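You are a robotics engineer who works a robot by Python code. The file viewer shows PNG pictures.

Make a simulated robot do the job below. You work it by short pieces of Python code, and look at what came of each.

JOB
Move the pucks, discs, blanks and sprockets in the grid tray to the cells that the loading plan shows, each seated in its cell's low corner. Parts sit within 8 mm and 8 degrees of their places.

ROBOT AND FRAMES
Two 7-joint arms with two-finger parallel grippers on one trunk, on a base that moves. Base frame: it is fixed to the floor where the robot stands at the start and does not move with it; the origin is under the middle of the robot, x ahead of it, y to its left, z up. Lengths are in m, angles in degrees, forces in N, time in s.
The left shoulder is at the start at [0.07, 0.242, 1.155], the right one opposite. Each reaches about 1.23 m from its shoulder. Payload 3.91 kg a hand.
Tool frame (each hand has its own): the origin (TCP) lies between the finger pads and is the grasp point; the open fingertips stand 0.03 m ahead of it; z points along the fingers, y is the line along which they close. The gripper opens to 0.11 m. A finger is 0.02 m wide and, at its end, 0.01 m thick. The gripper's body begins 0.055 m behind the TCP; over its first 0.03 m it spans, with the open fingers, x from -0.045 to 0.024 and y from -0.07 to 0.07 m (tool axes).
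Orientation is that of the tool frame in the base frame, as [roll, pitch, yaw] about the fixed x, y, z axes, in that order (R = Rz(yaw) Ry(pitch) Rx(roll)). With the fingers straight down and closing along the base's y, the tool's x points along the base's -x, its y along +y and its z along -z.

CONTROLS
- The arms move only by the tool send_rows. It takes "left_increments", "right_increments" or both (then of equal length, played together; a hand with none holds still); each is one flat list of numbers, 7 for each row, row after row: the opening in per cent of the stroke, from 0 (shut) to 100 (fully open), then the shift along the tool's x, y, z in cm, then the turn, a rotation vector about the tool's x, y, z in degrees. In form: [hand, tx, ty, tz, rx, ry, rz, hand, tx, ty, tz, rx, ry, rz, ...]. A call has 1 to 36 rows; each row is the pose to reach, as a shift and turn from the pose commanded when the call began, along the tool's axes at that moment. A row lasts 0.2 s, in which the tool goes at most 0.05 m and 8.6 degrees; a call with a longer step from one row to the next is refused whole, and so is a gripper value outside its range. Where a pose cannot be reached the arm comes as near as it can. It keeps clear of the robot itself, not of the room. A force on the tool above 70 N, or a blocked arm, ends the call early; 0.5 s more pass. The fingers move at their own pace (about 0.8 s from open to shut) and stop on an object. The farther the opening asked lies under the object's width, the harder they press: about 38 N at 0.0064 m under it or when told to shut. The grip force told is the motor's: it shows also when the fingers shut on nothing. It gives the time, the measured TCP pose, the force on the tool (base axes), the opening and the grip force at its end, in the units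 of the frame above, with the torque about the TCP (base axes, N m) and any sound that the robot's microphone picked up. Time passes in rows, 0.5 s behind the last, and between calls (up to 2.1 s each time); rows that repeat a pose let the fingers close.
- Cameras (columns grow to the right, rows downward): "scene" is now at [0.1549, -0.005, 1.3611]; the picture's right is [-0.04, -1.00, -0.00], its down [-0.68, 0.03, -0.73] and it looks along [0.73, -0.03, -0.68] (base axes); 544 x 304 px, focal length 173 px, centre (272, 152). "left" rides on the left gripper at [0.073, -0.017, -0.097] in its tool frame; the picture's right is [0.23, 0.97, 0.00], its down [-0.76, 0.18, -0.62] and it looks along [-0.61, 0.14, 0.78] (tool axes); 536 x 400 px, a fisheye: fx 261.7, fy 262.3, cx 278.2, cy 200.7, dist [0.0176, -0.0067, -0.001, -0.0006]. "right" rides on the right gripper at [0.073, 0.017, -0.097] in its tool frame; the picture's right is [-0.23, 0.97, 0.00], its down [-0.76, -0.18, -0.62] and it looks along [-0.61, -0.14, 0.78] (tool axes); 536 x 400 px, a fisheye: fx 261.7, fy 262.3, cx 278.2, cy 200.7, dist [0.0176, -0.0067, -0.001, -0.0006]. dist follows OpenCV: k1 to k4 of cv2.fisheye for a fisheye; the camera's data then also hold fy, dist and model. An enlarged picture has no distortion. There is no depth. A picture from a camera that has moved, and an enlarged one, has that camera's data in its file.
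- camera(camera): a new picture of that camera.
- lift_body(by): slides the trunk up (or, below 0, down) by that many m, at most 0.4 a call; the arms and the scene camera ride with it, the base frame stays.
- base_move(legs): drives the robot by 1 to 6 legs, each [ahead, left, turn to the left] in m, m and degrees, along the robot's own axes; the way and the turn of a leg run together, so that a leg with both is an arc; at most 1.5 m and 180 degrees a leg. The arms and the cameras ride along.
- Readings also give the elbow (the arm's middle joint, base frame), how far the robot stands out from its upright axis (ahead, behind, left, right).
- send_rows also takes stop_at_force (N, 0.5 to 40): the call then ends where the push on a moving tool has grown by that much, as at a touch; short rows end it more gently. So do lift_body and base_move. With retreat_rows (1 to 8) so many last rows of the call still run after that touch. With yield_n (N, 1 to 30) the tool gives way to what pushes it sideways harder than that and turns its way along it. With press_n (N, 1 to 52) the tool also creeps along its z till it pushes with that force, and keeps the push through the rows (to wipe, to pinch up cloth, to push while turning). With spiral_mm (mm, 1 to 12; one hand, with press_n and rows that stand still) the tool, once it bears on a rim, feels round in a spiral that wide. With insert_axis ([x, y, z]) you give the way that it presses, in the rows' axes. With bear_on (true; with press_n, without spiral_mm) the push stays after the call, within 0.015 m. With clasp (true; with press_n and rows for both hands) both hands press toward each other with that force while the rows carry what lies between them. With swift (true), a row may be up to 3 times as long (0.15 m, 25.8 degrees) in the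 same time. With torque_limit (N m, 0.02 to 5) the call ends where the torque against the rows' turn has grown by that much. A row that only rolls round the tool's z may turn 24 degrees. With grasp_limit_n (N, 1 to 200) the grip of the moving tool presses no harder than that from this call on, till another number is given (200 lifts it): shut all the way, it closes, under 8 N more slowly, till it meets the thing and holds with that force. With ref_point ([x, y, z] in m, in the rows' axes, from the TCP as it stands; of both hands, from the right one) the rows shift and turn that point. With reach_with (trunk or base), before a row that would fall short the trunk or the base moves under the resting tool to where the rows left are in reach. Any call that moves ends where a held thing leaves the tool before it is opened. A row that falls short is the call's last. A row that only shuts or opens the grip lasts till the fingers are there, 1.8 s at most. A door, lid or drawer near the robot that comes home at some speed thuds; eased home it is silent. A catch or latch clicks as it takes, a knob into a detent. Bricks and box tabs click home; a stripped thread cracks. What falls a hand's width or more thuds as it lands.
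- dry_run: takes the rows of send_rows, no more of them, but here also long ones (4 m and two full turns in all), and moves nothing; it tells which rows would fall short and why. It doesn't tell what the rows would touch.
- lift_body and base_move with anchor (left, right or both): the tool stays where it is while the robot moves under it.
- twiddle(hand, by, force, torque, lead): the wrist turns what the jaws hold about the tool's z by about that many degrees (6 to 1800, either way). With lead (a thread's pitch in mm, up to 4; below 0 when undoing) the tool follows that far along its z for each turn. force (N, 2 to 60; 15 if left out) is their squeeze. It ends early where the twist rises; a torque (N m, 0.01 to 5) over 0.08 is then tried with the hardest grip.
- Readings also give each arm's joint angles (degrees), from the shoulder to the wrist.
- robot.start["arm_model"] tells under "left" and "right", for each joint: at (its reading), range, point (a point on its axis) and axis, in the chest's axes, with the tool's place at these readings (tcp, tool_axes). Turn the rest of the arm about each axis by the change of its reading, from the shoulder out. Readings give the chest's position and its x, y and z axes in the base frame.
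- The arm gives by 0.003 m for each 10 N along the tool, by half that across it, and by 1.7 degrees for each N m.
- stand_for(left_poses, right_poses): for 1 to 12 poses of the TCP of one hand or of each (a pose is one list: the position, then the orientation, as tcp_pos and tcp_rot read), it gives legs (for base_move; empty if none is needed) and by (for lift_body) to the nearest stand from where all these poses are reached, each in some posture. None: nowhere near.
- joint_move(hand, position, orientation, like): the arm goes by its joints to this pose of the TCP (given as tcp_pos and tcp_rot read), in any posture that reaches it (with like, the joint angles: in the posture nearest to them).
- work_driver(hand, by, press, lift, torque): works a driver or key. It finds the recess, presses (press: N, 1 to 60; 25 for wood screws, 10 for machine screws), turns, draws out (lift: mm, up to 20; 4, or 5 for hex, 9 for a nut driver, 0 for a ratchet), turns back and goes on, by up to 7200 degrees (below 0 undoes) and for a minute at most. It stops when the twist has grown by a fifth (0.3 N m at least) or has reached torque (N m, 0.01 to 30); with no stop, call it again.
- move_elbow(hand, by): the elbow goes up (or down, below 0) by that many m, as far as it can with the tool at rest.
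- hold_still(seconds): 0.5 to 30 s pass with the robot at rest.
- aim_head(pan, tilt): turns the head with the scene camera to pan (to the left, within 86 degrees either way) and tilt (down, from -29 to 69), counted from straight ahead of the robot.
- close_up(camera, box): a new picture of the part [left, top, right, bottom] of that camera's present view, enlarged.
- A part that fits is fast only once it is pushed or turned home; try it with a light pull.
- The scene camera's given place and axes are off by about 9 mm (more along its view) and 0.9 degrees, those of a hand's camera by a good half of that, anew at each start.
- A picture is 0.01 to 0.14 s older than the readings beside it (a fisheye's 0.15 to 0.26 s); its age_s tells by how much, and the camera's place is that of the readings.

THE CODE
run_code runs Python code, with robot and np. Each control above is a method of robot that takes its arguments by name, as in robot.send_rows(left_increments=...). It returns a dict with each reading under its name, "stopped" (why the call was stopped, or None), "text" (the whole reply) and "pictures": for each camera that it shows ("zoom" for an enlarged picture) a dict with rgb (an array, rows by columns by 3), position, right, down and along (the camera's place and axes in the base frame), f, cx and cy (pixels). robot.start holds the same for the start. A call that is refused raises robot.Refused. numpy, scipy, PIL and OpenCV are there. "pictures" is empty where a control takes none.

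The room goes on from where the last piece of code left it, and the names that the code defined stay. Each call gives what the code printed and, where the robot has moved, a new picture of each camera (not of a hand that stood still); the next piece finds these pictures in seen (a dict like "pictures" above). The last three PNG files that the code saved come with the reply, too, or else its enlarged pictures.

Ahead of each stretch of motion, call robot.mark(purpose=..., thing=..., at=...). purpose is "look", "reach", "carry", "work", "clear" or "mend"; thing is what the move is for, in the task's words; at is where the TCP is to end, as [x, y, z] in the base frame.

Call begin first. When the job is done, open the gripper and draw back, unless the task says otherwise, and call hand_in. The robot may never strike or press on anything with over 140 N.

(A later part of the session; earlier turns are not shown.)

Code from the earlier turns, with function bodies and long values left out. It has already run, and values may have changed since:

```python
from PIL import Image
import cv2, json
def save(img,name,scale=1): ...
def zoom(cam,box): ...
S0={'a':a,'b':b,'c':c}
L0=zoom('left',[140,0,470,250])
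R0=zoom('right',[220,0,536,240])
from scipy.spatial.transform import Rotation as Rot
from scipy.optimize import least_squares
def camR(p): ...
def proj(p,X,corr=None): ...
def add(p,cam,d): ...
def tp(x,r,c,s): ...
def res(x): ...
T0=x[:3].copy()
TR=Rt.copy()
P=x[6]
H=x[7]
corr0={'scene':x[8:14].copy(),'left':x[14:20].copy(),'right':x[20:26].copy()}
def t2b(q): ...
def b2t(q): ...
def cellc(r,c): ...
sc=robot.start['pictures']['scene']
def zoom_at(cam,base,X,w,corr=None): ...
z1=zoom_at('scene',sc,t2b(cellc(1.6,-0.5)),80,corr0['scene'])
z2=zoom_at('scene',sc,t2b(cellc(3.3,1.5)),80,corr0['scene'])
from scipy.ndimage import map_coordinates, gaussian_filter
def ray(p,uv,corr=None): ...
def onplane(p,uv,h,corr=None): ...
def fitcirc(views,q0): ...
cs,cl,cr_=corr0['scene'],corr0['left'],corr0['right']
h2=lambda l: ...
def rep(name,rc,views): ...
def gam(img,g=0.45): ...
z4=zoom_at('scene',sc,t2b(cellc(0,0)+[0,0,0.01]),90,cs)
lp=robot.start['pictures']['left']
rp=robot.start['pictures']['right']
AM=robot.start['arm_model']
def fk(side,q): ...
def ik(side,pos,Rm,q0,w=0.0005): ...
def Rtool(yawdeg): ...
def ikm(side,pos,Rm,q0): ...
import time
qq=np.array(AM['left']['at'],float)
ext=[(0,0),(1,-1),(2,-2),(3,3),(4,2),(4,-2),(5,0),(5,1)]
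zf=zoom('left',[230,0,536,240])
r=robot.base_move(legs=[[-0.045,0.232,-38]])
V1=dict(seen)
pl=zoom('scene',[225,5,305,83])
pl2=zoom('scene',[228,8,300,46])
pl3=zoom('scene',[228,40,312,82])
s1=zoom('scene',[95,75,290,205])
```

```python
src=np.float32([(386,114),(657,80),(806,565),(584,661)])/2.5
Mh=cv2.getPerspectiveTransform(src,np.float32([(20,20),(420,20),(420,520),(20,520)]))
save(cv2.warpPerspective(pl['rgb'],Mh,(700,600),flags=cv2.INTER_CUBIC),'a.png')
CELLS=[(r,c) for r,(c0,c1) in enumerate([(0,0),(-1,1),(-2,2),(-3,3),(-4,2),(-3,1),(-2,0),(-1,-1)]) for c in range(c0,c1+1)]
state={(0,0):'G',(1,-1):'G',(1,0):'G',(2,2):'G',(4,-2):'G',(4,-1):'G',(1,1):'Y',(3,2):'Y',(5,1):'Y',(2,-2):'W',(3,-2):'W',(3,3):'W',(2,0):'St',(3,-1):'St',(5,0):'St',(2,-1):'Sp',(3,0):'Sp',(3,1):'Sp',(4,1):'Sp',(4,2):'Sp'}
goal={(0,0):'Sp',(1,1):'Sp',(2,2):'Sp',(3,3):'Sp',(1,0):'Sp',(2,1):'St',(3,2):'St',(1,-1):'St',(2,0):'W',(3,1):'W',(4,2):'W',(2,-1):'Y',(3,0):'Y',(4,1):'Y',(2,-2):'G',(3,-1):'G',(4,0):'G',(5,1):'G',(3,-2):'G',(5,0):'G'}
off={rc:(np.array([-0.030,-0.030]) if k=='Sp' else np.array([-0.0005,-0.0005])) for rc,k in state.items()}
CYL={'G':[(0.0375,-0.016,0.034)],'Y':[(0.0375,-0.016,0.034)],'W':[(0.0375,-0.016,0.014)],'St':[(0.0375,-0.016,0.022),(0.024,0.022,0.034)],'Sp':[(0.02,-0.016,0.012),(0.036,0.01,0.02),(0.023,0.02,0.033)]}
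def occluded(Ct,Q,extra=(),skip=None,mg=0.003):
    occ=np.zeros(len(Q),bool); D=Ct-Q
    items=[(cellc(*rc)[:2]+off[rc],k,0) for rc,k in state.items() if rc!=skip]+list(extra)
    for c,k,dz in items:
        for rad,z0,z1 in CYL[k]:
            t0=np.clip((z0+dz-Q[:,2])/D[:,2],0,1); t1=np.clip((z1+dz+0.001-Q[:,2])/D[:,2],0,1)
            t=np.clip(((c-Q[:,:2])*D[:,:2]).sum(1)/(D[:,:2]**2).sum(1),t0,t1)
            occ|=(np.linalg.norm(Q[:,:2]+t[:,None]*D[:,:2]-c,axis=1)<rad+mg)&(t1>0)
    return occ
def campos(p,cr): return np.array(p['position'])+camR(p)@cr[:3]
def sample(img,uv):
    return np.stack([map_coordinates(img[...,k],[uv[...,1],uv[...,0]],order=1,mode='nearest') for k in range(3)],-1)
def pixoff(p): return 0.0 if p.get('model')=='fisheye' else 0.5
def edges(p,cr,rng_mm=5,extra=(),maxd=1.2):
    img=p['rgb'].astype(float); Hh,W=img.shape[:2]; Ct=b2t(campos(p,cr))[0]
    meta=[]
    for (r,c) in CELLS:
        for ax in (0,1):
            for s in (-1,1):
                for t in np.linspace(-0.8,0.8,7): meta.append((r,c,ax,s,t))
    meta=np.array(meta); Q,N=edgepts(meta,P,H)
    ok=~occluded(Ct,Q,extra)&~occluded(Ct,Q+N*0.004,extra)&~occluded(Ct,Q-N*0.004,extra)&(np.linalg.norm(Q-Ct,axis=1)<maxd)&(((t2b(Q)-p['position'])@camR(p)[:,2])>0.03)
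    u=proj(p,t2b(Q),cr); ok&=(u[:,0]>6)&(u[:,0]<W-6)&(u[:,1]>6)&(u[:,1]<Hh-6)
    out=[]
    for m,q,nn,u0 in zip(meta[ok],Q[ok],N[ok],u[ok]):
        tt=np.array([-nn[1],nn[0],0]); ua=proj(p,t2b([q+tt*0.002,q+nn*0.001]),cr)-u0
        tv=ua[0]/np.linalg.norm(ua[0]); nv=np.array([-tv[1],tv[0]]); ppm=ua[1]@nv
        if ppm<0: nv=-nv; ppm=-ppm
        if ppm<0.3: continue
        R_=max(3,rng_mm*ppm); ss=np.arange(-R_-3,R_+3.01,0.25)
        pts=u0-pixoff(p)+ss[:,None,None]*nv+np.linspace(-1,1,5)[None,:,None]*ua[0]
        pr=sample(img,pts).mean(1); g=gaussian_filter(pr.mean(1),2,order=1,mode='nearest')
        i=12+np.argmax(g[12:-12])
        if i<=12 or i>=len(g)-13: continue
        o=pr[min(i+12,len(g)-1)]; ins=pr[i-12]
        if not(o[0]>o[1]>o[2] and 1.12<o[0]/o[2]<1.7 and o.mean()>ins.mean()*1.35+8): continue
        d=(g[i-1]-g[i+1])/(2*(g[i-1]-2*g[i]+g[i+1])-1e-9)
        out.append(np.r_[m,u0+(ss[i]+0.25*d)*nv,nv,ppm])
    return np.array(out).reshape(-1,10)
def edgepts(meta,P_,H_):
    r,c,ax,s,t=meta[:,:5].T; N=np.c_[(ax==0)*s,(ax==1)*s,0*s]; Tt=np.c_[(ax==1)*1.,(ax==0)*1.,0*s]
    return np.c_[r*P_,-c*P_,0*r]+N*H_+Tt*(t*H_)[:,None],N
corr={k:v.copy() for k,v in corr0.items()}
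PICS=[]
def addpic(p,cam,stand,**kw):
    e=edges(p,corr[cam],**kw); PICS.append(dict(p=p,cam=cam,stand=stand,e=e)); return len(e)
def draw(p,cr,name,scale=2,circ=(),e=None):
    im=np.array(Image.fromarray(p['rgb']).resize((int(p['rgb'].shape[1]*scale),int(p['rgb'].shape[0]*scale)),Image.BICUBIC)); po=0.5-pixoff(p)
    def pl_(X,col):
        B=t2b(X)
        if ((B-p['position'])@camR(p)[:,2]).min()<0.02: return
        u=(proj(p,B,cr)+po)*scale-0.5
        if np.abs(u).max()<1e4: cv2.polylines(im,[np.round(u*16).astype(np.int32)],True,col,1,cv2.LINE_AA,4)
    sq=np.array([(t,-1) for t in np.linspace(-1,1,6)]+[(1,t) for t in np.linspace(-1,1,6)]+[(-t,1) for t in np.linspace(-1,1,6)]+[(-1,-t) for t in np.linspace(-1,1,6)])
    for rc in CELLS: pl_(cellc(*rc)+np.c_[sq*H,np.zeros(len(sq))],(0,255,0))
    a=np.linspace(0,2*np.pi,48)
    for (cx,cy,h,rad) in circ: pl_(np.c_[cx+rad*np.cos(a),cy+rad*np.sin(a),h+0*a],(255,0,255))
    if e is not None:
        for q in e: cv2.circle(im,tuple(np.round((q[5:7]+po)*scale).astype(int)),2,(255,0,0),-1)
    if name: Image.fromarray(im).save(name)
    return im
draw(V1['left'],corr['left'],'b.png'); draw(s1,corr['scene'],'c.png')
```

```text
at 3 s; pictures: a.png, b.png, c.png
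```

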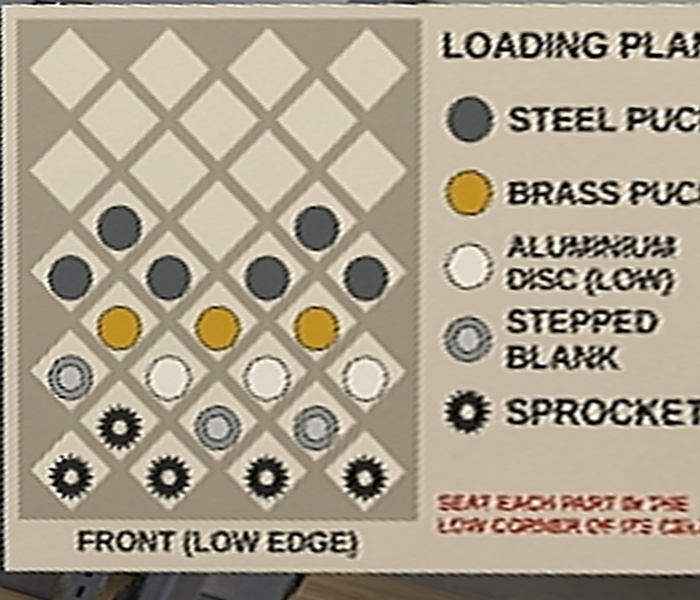

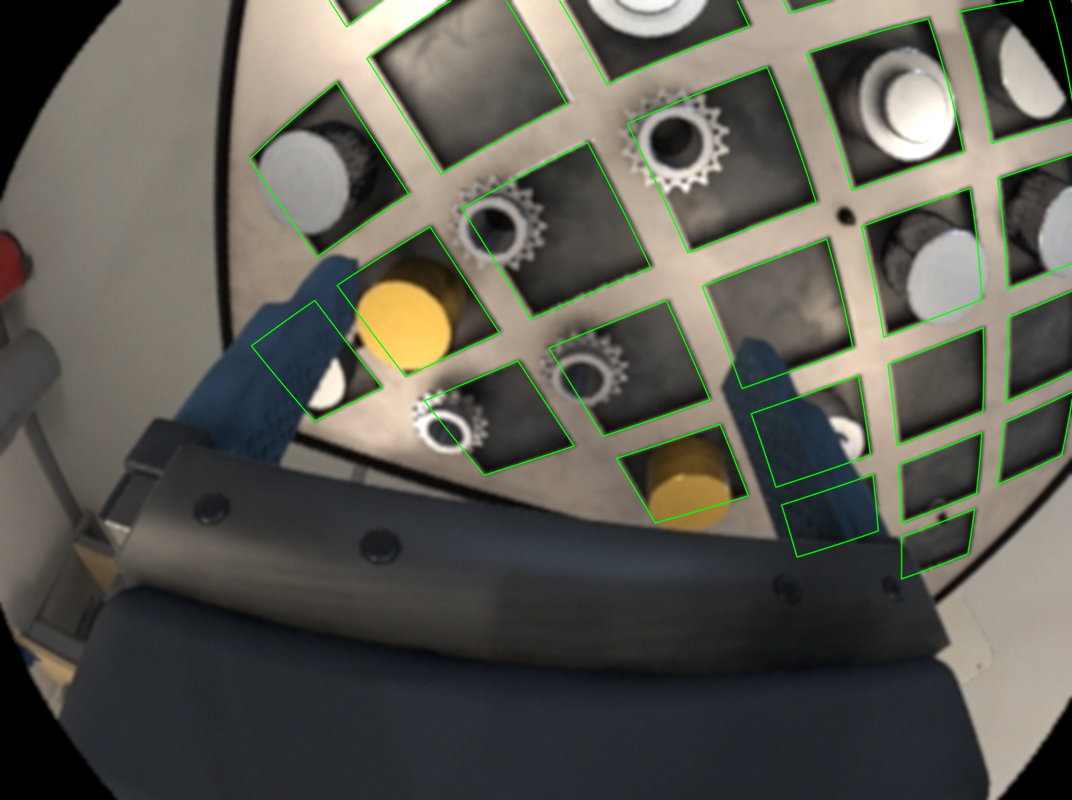

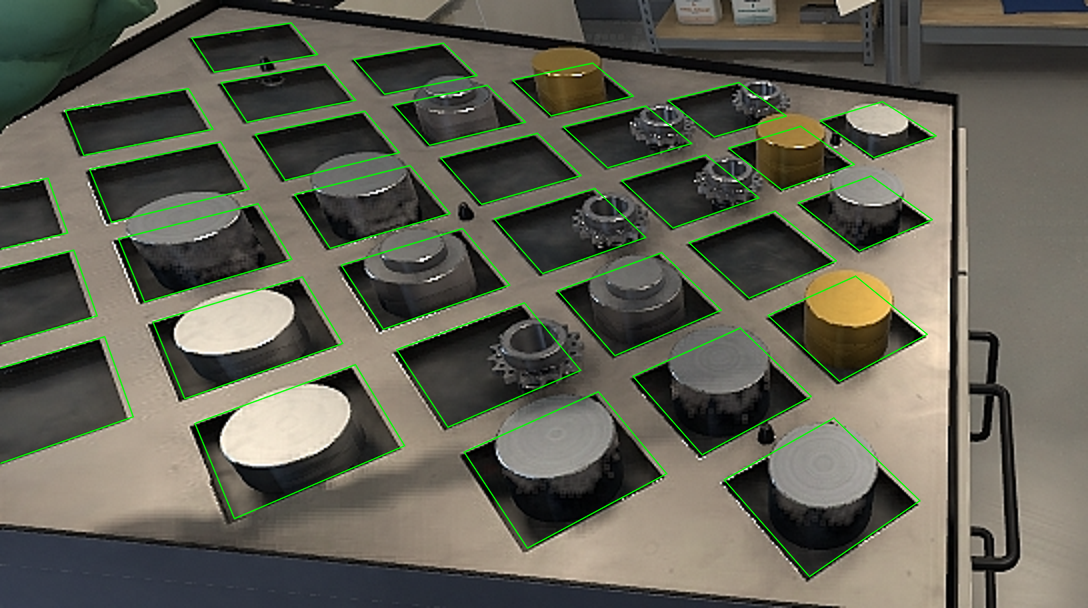

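```python
s2=zoom('scene',[40,85,170,200]); s3=zoom('scene',[170,120,290,205]); s4=zoom('scene',[160,75,290,140])
PICS=[]
for p in (S0['a'],S0['b'],S0['c'],z1,z2,z4): print(addpic(p,'scene',0),end=' ')
print(addpic(lp,'left',0,maxd=0.6),addpic(rp,'right',0,maxd=0.7),addpic(L0,'left',0,maxd=0.6),addpic(R0,'right',0,maxd=0.7))
for p in (s1,s2,s3,s4): print(addpic(p,'scene',1,rng_mm=7),end=' ')
print(addpic(V1['left'],'left',1,maxd=0.6),addpic(V1['right'],'right',1,maxd=0.8))
def bundle(verbose=True,sig_base=0.002):
    global T0,TR,P,H
    cams=['scene','left','right']; keys=[]
    for d in PICS:
        k=(d['cam'],tuple(np.round(d['p']['position'],4)))
        if k not in keys: keys.append(k)
        d['k']=keys.index(k)
    nk=len(keys)
    def r(v,split=False):
        Rm=Rot.from_rotvec(v[3:6]).as_matrix(); o=[]
        for d in PICS:
            e=d['e']
            if len(e)==0: o.append(np.zeros(0)); continue
            ci=cams.index(d['cam']); Q,_=edgepts(e,v[6],v[7]+(v[29] if ci==0 else 0)); B=v[:3]+Q@Rm.T
            if d['stand']==0: B=B@Rot.from_rotvec([0,0,v[28]]).as_matrix().T+[v[26],v[27],0]
            u=proj(d['p'],B,v[8+6*ci:14+6*ci]+v[30+6*d['k']:36+6*d['k']])
            o.append(((u-e[:,5:7])*e[:,7:9]).sum(1))
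        if split: return o
        o=np.concatenate(o)/0.5; o=np.sign(o)*np.sqrt(2*np.log1p(o**2/2))*0.6
        pri=[v[8:11]/0.007,v[11:14]/0.01,v[14:17]/0.003,v[17:20]/0.006,v[20:23]/0.003,v[23:26]/0.006,v[26:29]/sig_base,v[29:30]/0.0005]
        pp=v[30:].reshape(-1,6)/np.array([0.0004]*3+[0.0012]*3)
        return np.concatenate([o]+pri+[pp.ravel()])
    v0=np.r_[T0,Rot.from_matrix(TR).as_rotvec(),P,H,corr['scene'],corr['left'],corr['right'],0,0,0,0,np.zeros(6*nk)]
    f=least_squares(r,v0,x_scale=0.001,max_nfev=30); v=f.x
    T0=v[:3].copy(); TR=Rot.from_rotvec(v[3:6]).as_matrix(); P=v[6]; H=v[7]
    for i,cn in enumerate(cams): corr[cn]=v[8+6*i:14+6*i].copy()
    for d in PICS: d['cr']=corr[d['cam']]+v[30+6*d['k']:36+6*d['k']]
    if verbose:
        print('T0',T0,'rv',v[3:6],'tilt %.2f'%np.degrees(np.arccos(TR[2,2])),'P %.5f H %.5f'%(P,H),'base',v[26:30])
        for cn in cams: print(cn,corr[cn])
        print('med px',[round(float(np.median(np.abs(o))),2) if len(o) else None for o in r(v,True)])
        sd=np.sqrt(np.diag(np.linalg.inv(f.jac.T@f.jac))); print('sd',sd[:8],'left',sd[14:20])
        print('pose adj',np.round(v[30:].reshape(-1,6)[-4:]*1000,1))
    return v
v=bundle()
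for d in PICS: d['e']=edges(d['p'],d['cr'],rng_mm=3,maxd=1.2 if d['cam']=='scene' else 0.7)
v=bundle()
draw(V1['left'],corr['left'],'b.png',e=PICS[-2]['e']); draw(s1,corr['scene'],'c.png',e=PICS[10]['e'])
def tri(obs_):
    A=np.zeros((3,3)); bb=np.zeros(3)
    for p,cr,uv in obs_:
        C,d=ray(p,uv,cr); M=np.eye(3)-np.outer(d[0],d[0]); A+=M; bb+=M@C
    return np.linalg.solve(A,bb)
print('card TL',tri([(pl,corr['scene'],np.array((366,99))/2.5),(sc,corr['scene'],(356,17.5))]),'BL',tri([(pl,corr['scene'],np.array((594,715))/2.5),(sc,corr['scene'],(353,90))]))
```

```text
332 252 215 101 124 44 347 232 285 295
430 337 183 240 330 92
T0 [ 0.4685 -0.0325  0.9015] rv [ 0.0897 -0.0841  0.0672] tilt 7.04 P 0.12920 H 0.04998 base [ 0.0002 -0.002  -0.0008  0.0003]
scene [-0.0029 -0.0009 -0.0146 -0.0079 -0.0122 -0.0126]
left [-0.0028 -0.0014  0.0019 -0.0061  0.006   0.0069]
right [ 0.0041  0.0026  0.0015 -0.0025 -0.0074  0.0038]
med px [0.13, 0.14, 0.15, 0.31, 0.14, 0.31, 0.38, 0.39, 0.36, 0.25, 0.1, 0.1, 0.1, 0.1, 0.16, 0.17]
sd [0.0019 0.0019 0.0032 0.0013 0.0018 0.0034 0.0008 0.0003] left [0.0021 0.0022 0.0023 0.002  0.0025 0.0028]
pose adj [[ 0.  -0.1  0.   0.2 -0.7 -0.5]
 [-0.  -0.   0.  -0.1 -0.2 -0.2]
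 [-0.1 -0.1 -0.1  0.2  0.1 -0.1]
 [ 0.1  0.1 -0.  -0.3  0.4  0.6]]
code13:45: RuntimeWarning: divide by zero encountered in scalar divide
  if not(o[0]>o[1]>o[2] and 1.12<o[0]/o[2]<1.7 and o.mean()>ins.mean()*1.35+8): continue
T0 [ 0.4685 -0.0325  0.9013] rv [ 0.0895 -0.0843  0.0674] tilt 7.05 P 0.12926 H 0.05000 base [ 0.0003 -0.0019 -0.001   0.0003]
scene [-0.0027 -0.0007 -0.0147 -0.0077 -0.0124 -0.0128]
left [-0.0027 -0.0014  0.0019 -0.0063  0.006   0.0068]
right [ 0.0041  0.0025  0.0014 -0.0027 -0.0075  0.0037]
med px [0.14, 0.15, 0.15, 0.33, 0.17, 0.28, 0.33, 0.4, 0.33, 0.25, 0.09, 0.1, 0.11, 0.1, 0.15, 0.16]
sd [0.0019 0.0019 0.0032 0.0013 0.0017 0.0034 0.0008 0.0003] left [0.0021 0.0022 0.0023 0.002  0.0025 0.0028]
pose adj [[ 0.  -0.1  0.   0.2 -0.6 -0.5]
 [-0.1 -0.1  0.  -0.1 -0.2 -0.1]
 [-0.1 -0.1 -0.1  0.3  0.1 -0.1]
 [ 0.1  0.1 -0.  -0.3  0.3  0.6]]
card TL [ 1.166  -0.4211  1.2738] BL [ 1.0269 -0.4501  0.9832]
at 3 s; pictures: b.png, c.png
```

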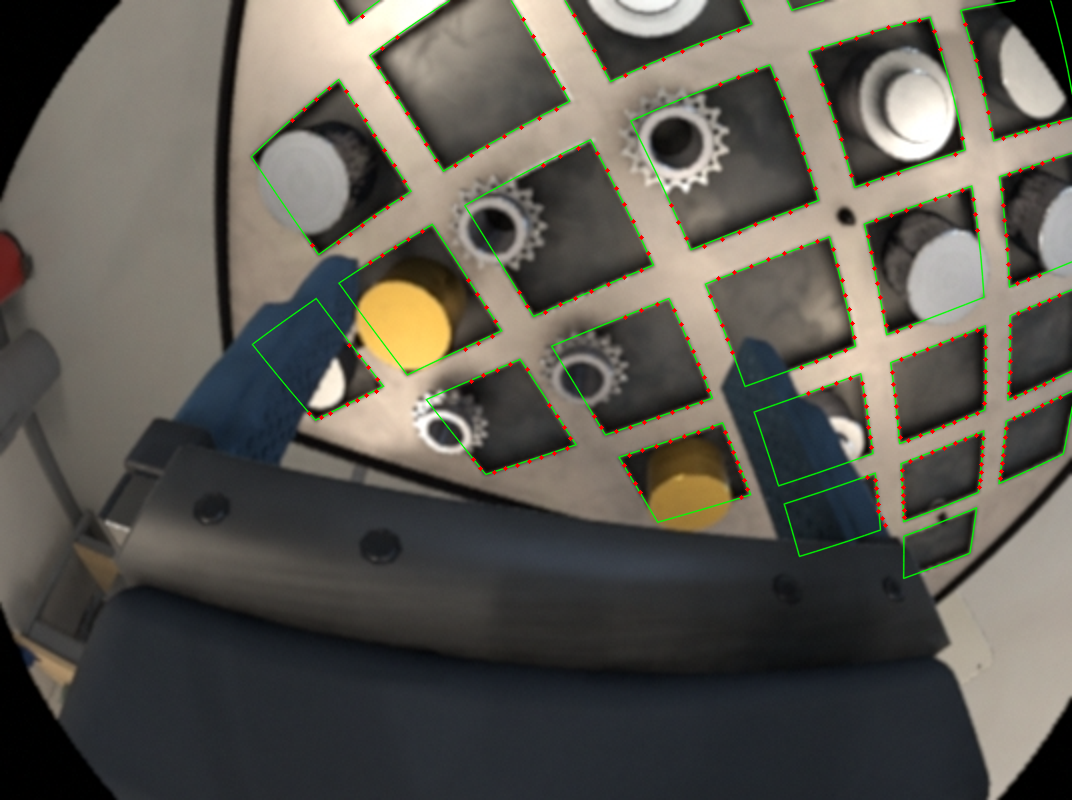

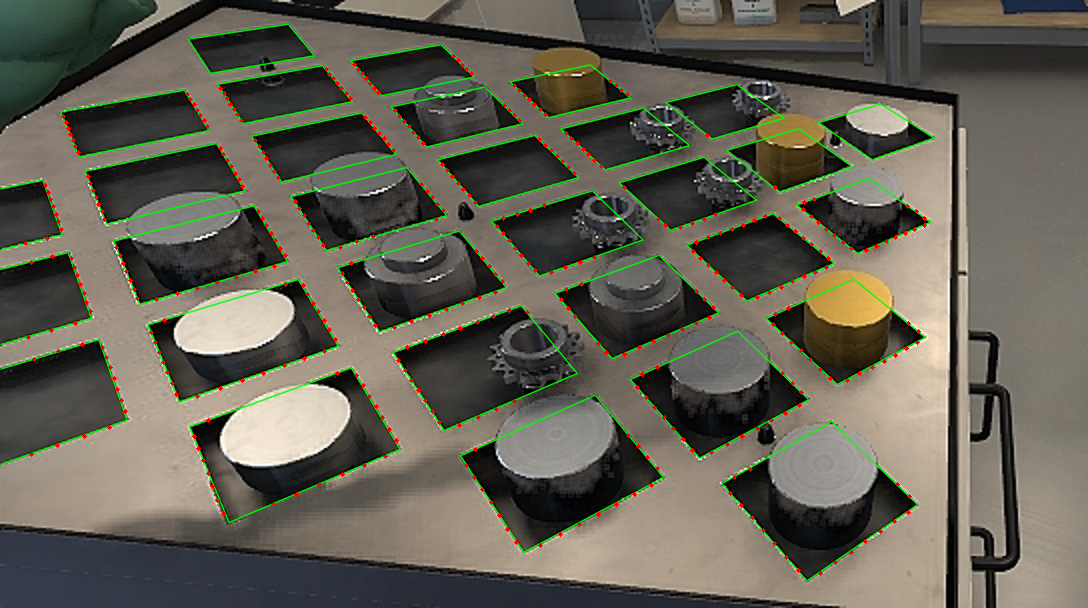

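```python
def plan_order(state,start,beam=4000):
    todo0=frozenset(state); free0=frozenset(rc for rc in goal if rc not in state)
    D=lambda a,b: np.hypot(a[0]-b[0],a[1]-b[1])*P
    B={(todo0,free0,start):(0,[])}
    for step in range(len(state)):
        N={}
        for (todo,free,pos),(cost,seq) in B.items():
            for d in free:
                for s in todo:
                    if state[s]==goal[d]:
                        k=(todo-{s},(free-{d})|({s} if s in goal else set()),d); cst=cost+D(pos,s)+D(s,d)
                        if (k[1] or not k[0]) and (k not in N or N[k][0]>cst): N[k]=(cst,seq+[(s,d)])
        B=dict(sorted(N.items(),key=lambda kv:kv[1][0])[:beam])
    return min(B.values(),key=lambda v:v[0])
tq=b2t(r['left_tcp_pos'])[0]; print(tq)
t=time.time(); cost,SEQ=plan_order(state,(tq[0]/P,-tq[1]/P),beam=30000); print(cost,time.time()-t)
for s,d in SEQ: print(state[s],s,'->',d)
zs=zoom_at('scene',V1['scene'],t2b(cellc(2,-1)+[-0.02,-0.02,0.02]),60,corr['scene'])
cc=cellc(2,-1)[:2]+off[(2,-1)]; c2=cellc(2,0)[:2]
draw(zs,corr['scene'],'a.png',2.5,circ=[(*cc,0.033,0.023),(*cc,0.018,0.036),(*c2,0.034,0.024),(*c2,0.022,0.0375)]); save(gam(zs['rgb'],0.6),'b.png',2.5)
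zl=zoom('left',[130,20,420,250]); save(gam(zl['rgb'],0.6),'c.png',2); print({k:v for k,v in zl.items() if k!='rgb'})
```

```text
[ 0.3595 -0.0835  0.2592]
9.50103712083566 15.048955917358398
St (2, 0) -> (2, 1)
W (2, -2) -> (2, 0)
G (1, -1) -> (2, -2)
St (3, -1) -> (1, -1)
G (0, 0) -> (3, -1)
Sp (2, -1) -> (0, 0)
Y (1, 1) -> (2, -1)
Sp (3, 0) -> (1, 1)
G (1, 0) -> (4, 0)
Y (5, 1) -> (3, 0)
G (2, 2) -> (5, 1)
Sp (4, 2) -> (2, 2)
W (3, 3) -> (4, 2)
Sp (4, 1) -> (3, 3)
Y (3, 2) -> (4, 1)
St (5, 0) -> (3, 2)
Sp (3, 1) -> (1, 0)
W (3, -2) -> (3, 1)
G (4, -1) -> (3, -2)
G (4, -2) -> (5, 0)
{'position': array([ 0.7416, -0.0845,  1.2789]), 'right': array([0.415 , 0.9098, 0.0038]), 'down': array([ 0.7105, -0.3266,  0.6235]), 'along': array([ 0.5685, -0.256 , -0.7819]), 'f': 356.1, 'cx': 275.5, 'cy': 397.7, 'age_s': 0.183}
at 3 s; pictures: a.png, b.png, c.png
```

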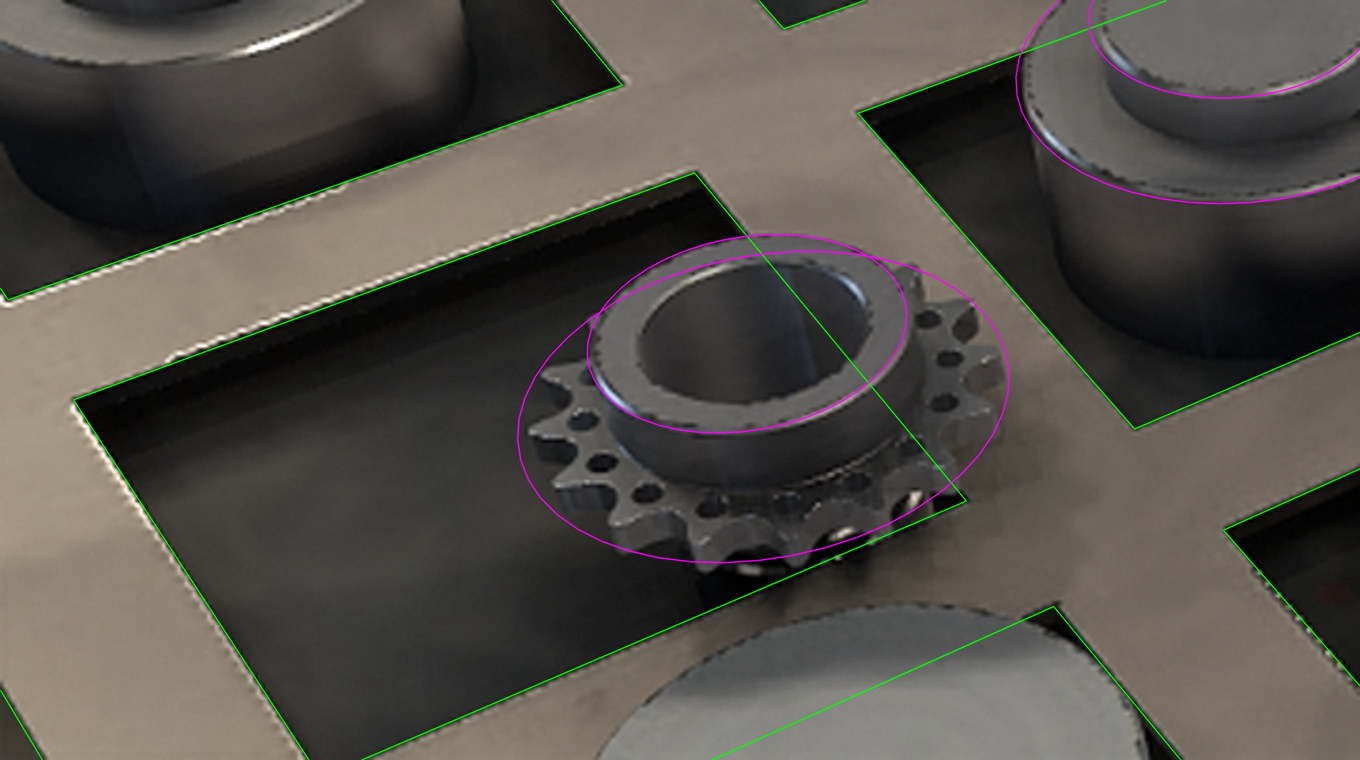

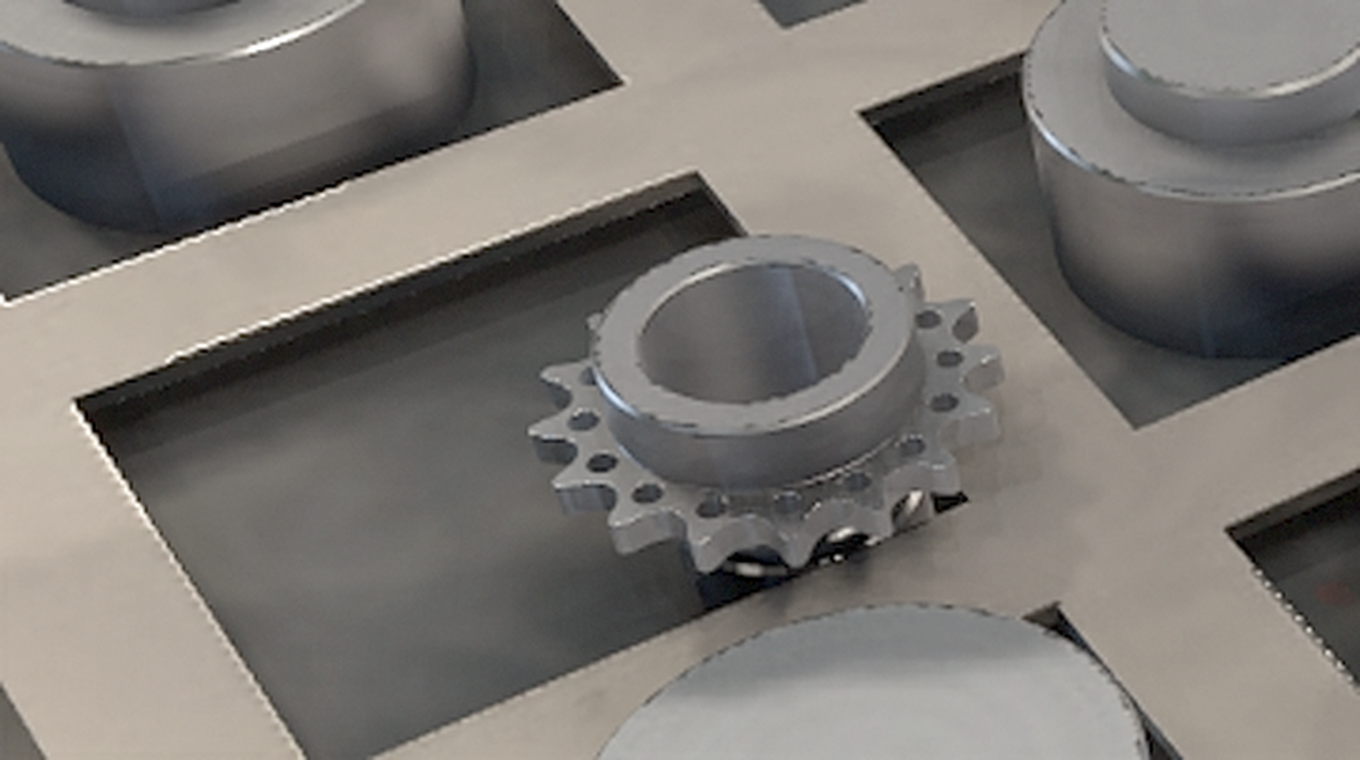

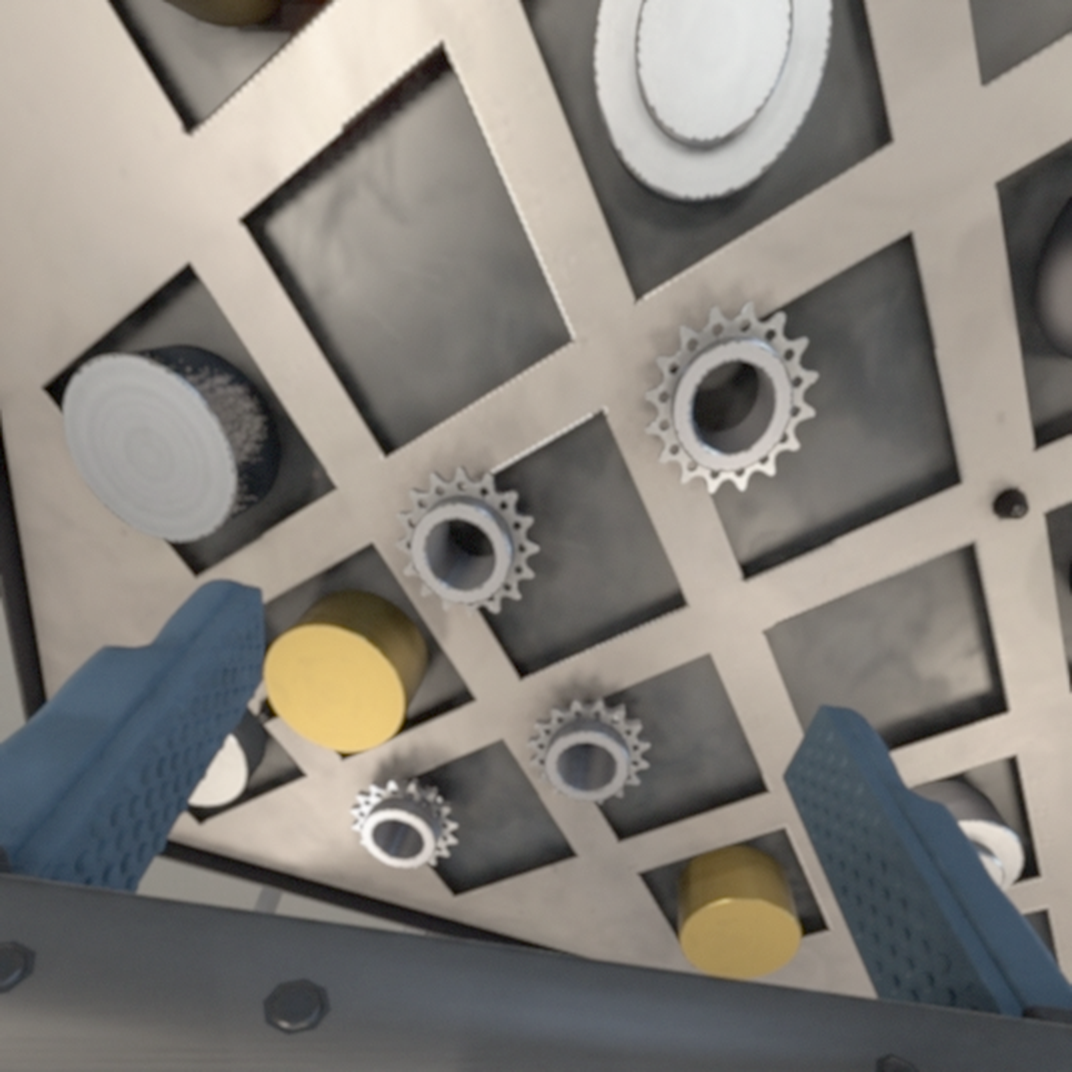

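```python
def rotm(rpy): return Rot.from_euler('xyz',rpy,degrees=True).as_matrix()
CMD={'p':np.array(r['left_tcp_pos'],float),'R':rotm(r['left_tcp_rot'])}
LAST=r
def mkrows(poses):
    rows=[]
    for g,p,R in poses:
        rows+=[float(g)]+list(CMD['R'].T@(p-CMD['p'])*100)+list(np.degrees(Rot.from_matrix(CMD['R'].T@R).as_rotvec()))
    return [round(float(v),4) for v in rows]
def brief(r,tag=''):
    q=b2t(r['left_tcp_pos'])[0]; qc=b2t(CMD['p'])[0]; F=np.array(r['left_wrist_force'])@TR
    dR=np.degrees(Rot.from_matrix(Rtool(45).T@rotm(r['left_tcp_rot'])).as_rotvec())
    print('%s t=%.1f stop=%s tcp(tray mm)=%s err=%s dR=%s F=%s T=%s open=%.1f grip=%.0f elbow=%s q=%s'%(tag,r['time_s'],r['stopped'],np.round(q*1000,1),np.round((q-qc)*1000,1),np.round(dR,1),np.round(F,1),r['left_ft_torque'],r['left_opening']*1000,r['left_grip_force'],np.round(r['left_elbow'],2),np.round(r['left_joint angles'])))
    for k in r:
        if 'sound' in k or 'heard' in k: print('   ',k,r[k])
def go(poses,tag='',**kw):
    global LAST
    r=robot.send_rows(left_increments=mkrows(poses),**kw); LAST=r
    if not r['stopped']: CMD['p']=np.array(poses[-1][1]); CMD['R']=poses[-1][2]
    brief(r,tag); return r
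def ss(u): u=np.clip(u,0,1); return u*u*(3-2*u)
tgt=t2b(np.r_[cellc(2,0)[:2]+off[(2,0)],0.09])[0]; Rw=Rtool(45)
rv=Rot.from_matrix(CMD['R'].T@Rw).as_rotvec(); print(np.degrees(rv))
N=17; poses=[]
for i in range(1,N+1):
    u=ss(i/N); poses.append((100-16*u,CMD['p']+(tgt-CMD['p'])*u,CMD['R']@Rot.from_rotvec(rv*u).as_matrix()))
print(robot.dry_run(left_increments=mkrows(poses))['text'])
robot.mark(purpose='reach',thing='stepped blank',at=[float(v) for v in tgt])
r=go(poses,'hover'); print(r['text'])
```

```text
[ -5.1441  -5.6763 -86.4565]
every row is in reach
hover t=7.2 stop=None tcp(tray mm)=[257.2  -0.3  88.4] err=[-0.8  0.2 -1.6] dR=[-0.  -0.1  0.2] F=[ 0.4 -1.4 -0. ] T=[0.01, 0.0, 0.01] open=93.0 grip=0 elbow=[0.77 0.46 1.19] q=[ 95.  50. -90. 115. -89.  98. -28.]
time_s: 7.2
left_tcp_pos: [0.717, -0.0247, 1.0114]
left_tcp_rot: [-180.0, 7.1, -131.3]
left_wrist_force: [0.5, -1.4, -0.1]
left_ft_torque: [0.01, 0.0, 0.01]
left_opening: 0.093
left_grip_force: 0.0
left_joint angles: [94.8, 50.0, -89.8, 115.3, -89.3, 98.3, -28.5]
left_elbow: [0.7684, 0.4552, 1.1861]
right_tcp_pos: [0.3203, -0.4177, 1.2143]
right_tcp_rot: [179.9, -0.1, 142.3]
right_wrist_force: [-0.4, 0.3, -0.2]
right_ft_torque: [0.01, -0.02, 0.03]
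right_opening: 0.1101
right_grip_force: 0.1
right_joint angles: [-21.3, 128.8, 34.4, 117.2, -55.0, 80.0, -137.0]
right_elbow: [-0.1836, -0.4243, 1.4755]
left joints allow a turn about the tool's z of: [140.0, -200.0]
trunk travel left (down, up): [-0.6, 0.34]
robot x, y, heading: [0.0342, 0.2268, -37.7]
stands out: [0.759, 0.27, 0.711, 0.752]
chest position: [0.0403, 0.2231, 1.1532]
chest axes: [[0.7918, -0.6107, -0.0081], [0.6107, 0.7919, 0.0005], [0.0061, -0.0053, 1.0]]
head pan, tilt: [-2.3, 42.3]
at 7 s; pictures: scene, left
```

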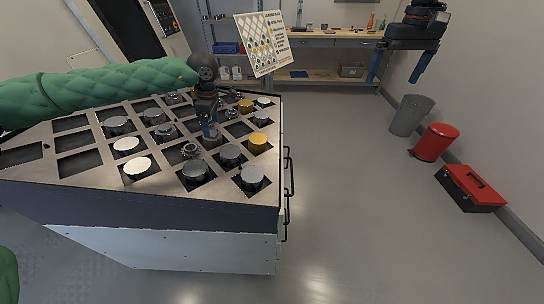

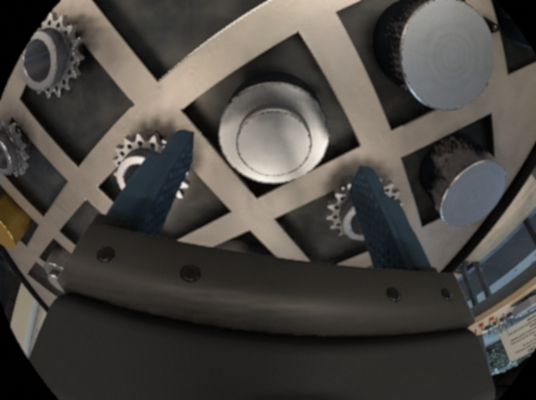

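```python
import warnings; warnings.filterwarnings('ignore')
V2=dict(seen)
print(addpic(V2['left'],'left',1,maxd=0.4,rng_mm=6))
v=bundle()
PICS[-1]['e']=edges(V2['left'],PICS[-1]['cr'],rng_mm=3,maxd=0.4); v=bundle(False)
zl=zoom('left',[150,60,420,260])
def fingerpts(r):
    Rm=rotm(r['left_tcp_rot']); p=np.array(r['left_tcp_pos']); o=r['left_opening']/2; out=[]
    for s in (-1,1):
        for z in (0.03,0.0):
            out.append(p+np.array([[0.01,s*o,z],[-0.01,s*o,z],[-0.01,s*(o+0.01),z],[0.01,s*(o+0.01),z]])@Rm.T)
    return out
def drawf(p,cr,r,name,scale=2,circ=()):
    im=draw(p,cr,None,scale,circ); po=0.5-pixoff(p)
    for B in fingerpts(r):
        u=(proj(p,B,cr)+po)*scale-0.5; cv2.polylines(im,[np.round(u*16).astype(np.int32)],True,(255,255,0),1,cv2.LINE_AA,4)
    Image.fromarray(im).save(name)
c2=cellc(2,0)[:2]+off[(2,0)]
zl['rgb0']=zl['rgb']; zl['rgb']=gam(zl['rgb'],0.6)
drawf(zl,PICS[-1]['cr'],r,'a.png',2.4,circ=[(*c2,0.034,0.024),(*c2,0.022,0.0375)])
zs=zoom_at('scene',V2['scene'],t2b(cellc(2,0)+[0,0,0.05]),90,corr['scene']); zs['rgb']=gam(zs['rgb'],0.6)
drawf(zs,corr['scene'],r,'b.png',2.5,circ=[(*c2,0.034,0.024),(*c2,0.022,0.0375)])
```

```text
133
T0 [ 0.4721 -0.0324  0.9044] rv [ 0.0892 -0.084   0.0682] tilt 7.02 P 0.12833 H 0.04967 base [-0.0003  0.0006 -0.0007  0.0002]
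scene [-0.0054 -0.0042 -0.0107 -0.0078 -0.0128 -0.0138]
left [-0.0012 -0.0005  0.0026 -0.0061  0.0067  0.0057]
right [ 0.0094  0.0038  0.0022 -0.0028 -0.007   0.0029]
med px [0.14, 0.14, 0.15, 0.33, 0.18, 0.29, 0.33, 0.4, 0.32, 0.25, 0.09, 0.1, 0.11, 0.11, 0.17, 0.16, 0.15]
sd [0.0009 0.0009 0.0023 0.0011 0.0013 0.003  0.0003 0.0001] left [0.0006 0.0014 0.0016 0.0016 0.0022 0.0025]
pose adj [[-0.2 -0.   0.   0.  -0.1 -0.1]
 [-0.2  0.1 -0.2 -0.1 -0.2  0.2]
 [ 0.1  0.1 -0.  -0.4  0.3  0.8]
 [ 0.2 -0.3  0.4  0.4  0.5 -0.3]]
at 7 s; pictures: a.png, b.png
```

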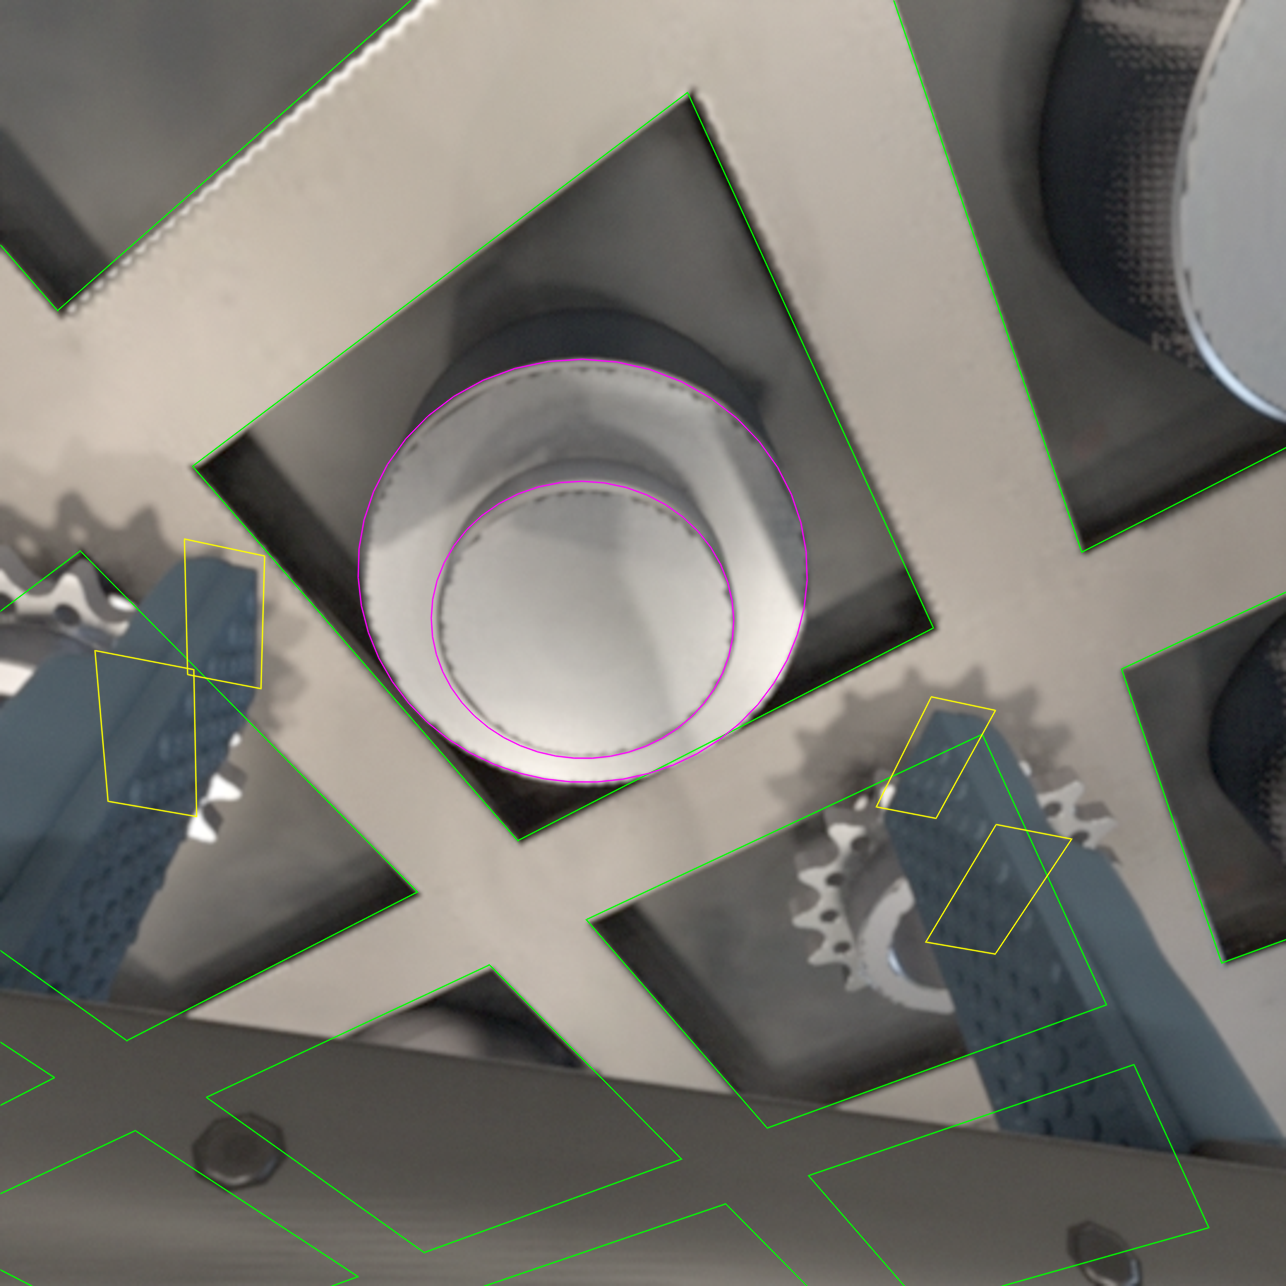

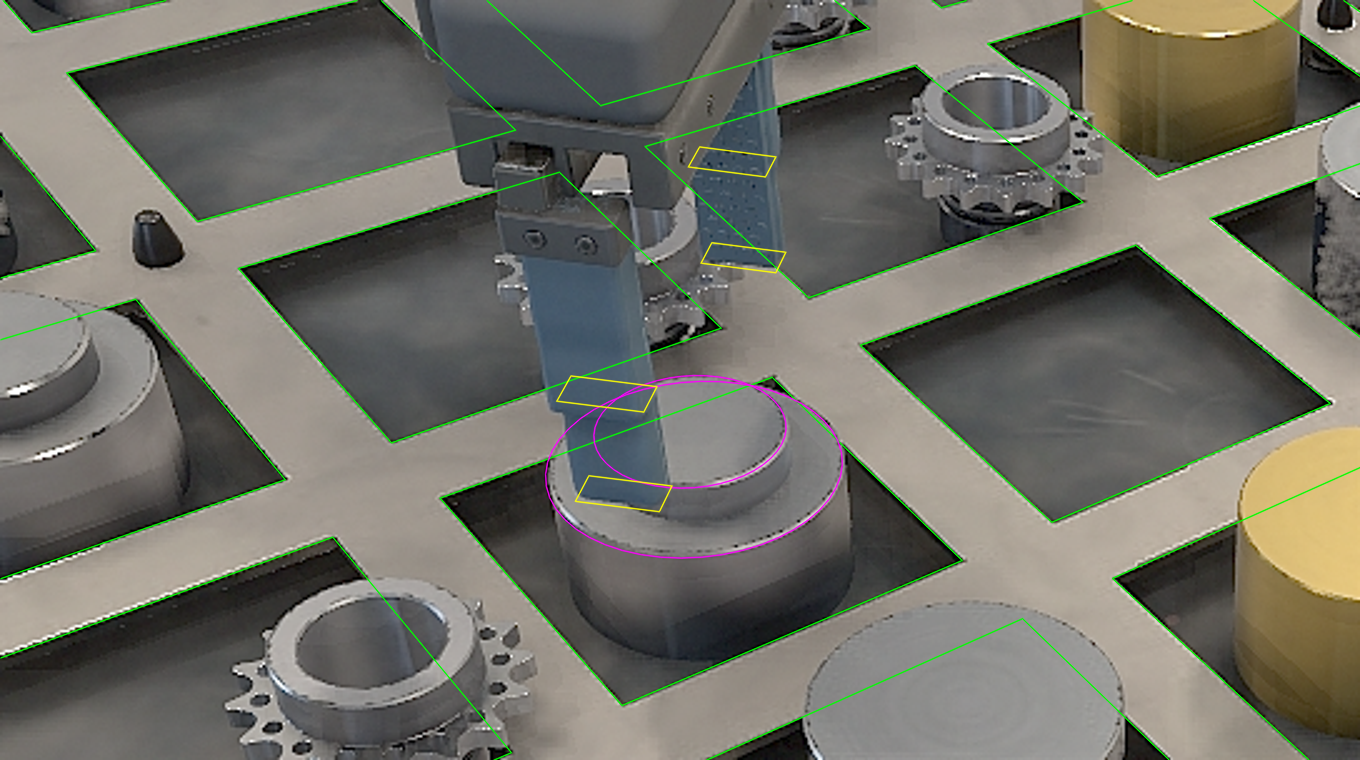

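```python
f1=zoom('left',[140,105,230,195]); f2=zoom('left',[320,140,410,230])
for f_,nm in ((f1,'a'),(f2,'b')):
    f_['rgb']=gam(f_['rgb'],0.55); drawf(f_,PICS[-1]['cr'],r,nm+'.png',1.5)
f3=zoom_at('scene',V2['scene'],t2b(cellc(2,0)+[0,0,0.065]),50,corr['scene']); print(f3['f'])
save(gam(f3['rgb'],0.6),'c.png',2.5)
for B in fingerpts(r)[::2]: print(proj(f3,B,corr['scene'])*2.5)
```

```text
1879.8
[[854.5949 279.741 ]
 [718.3187 262.2696]
 [737.9409 225.0797]
 [872.7765 242.4278]]
[[665.3327 668.1528]
 [514.0233 649.4696]
 [489.3999 696.1381]
 [642.5256 714.9585]]
at 7 s; pictures: a.png, b.png, c.png
```

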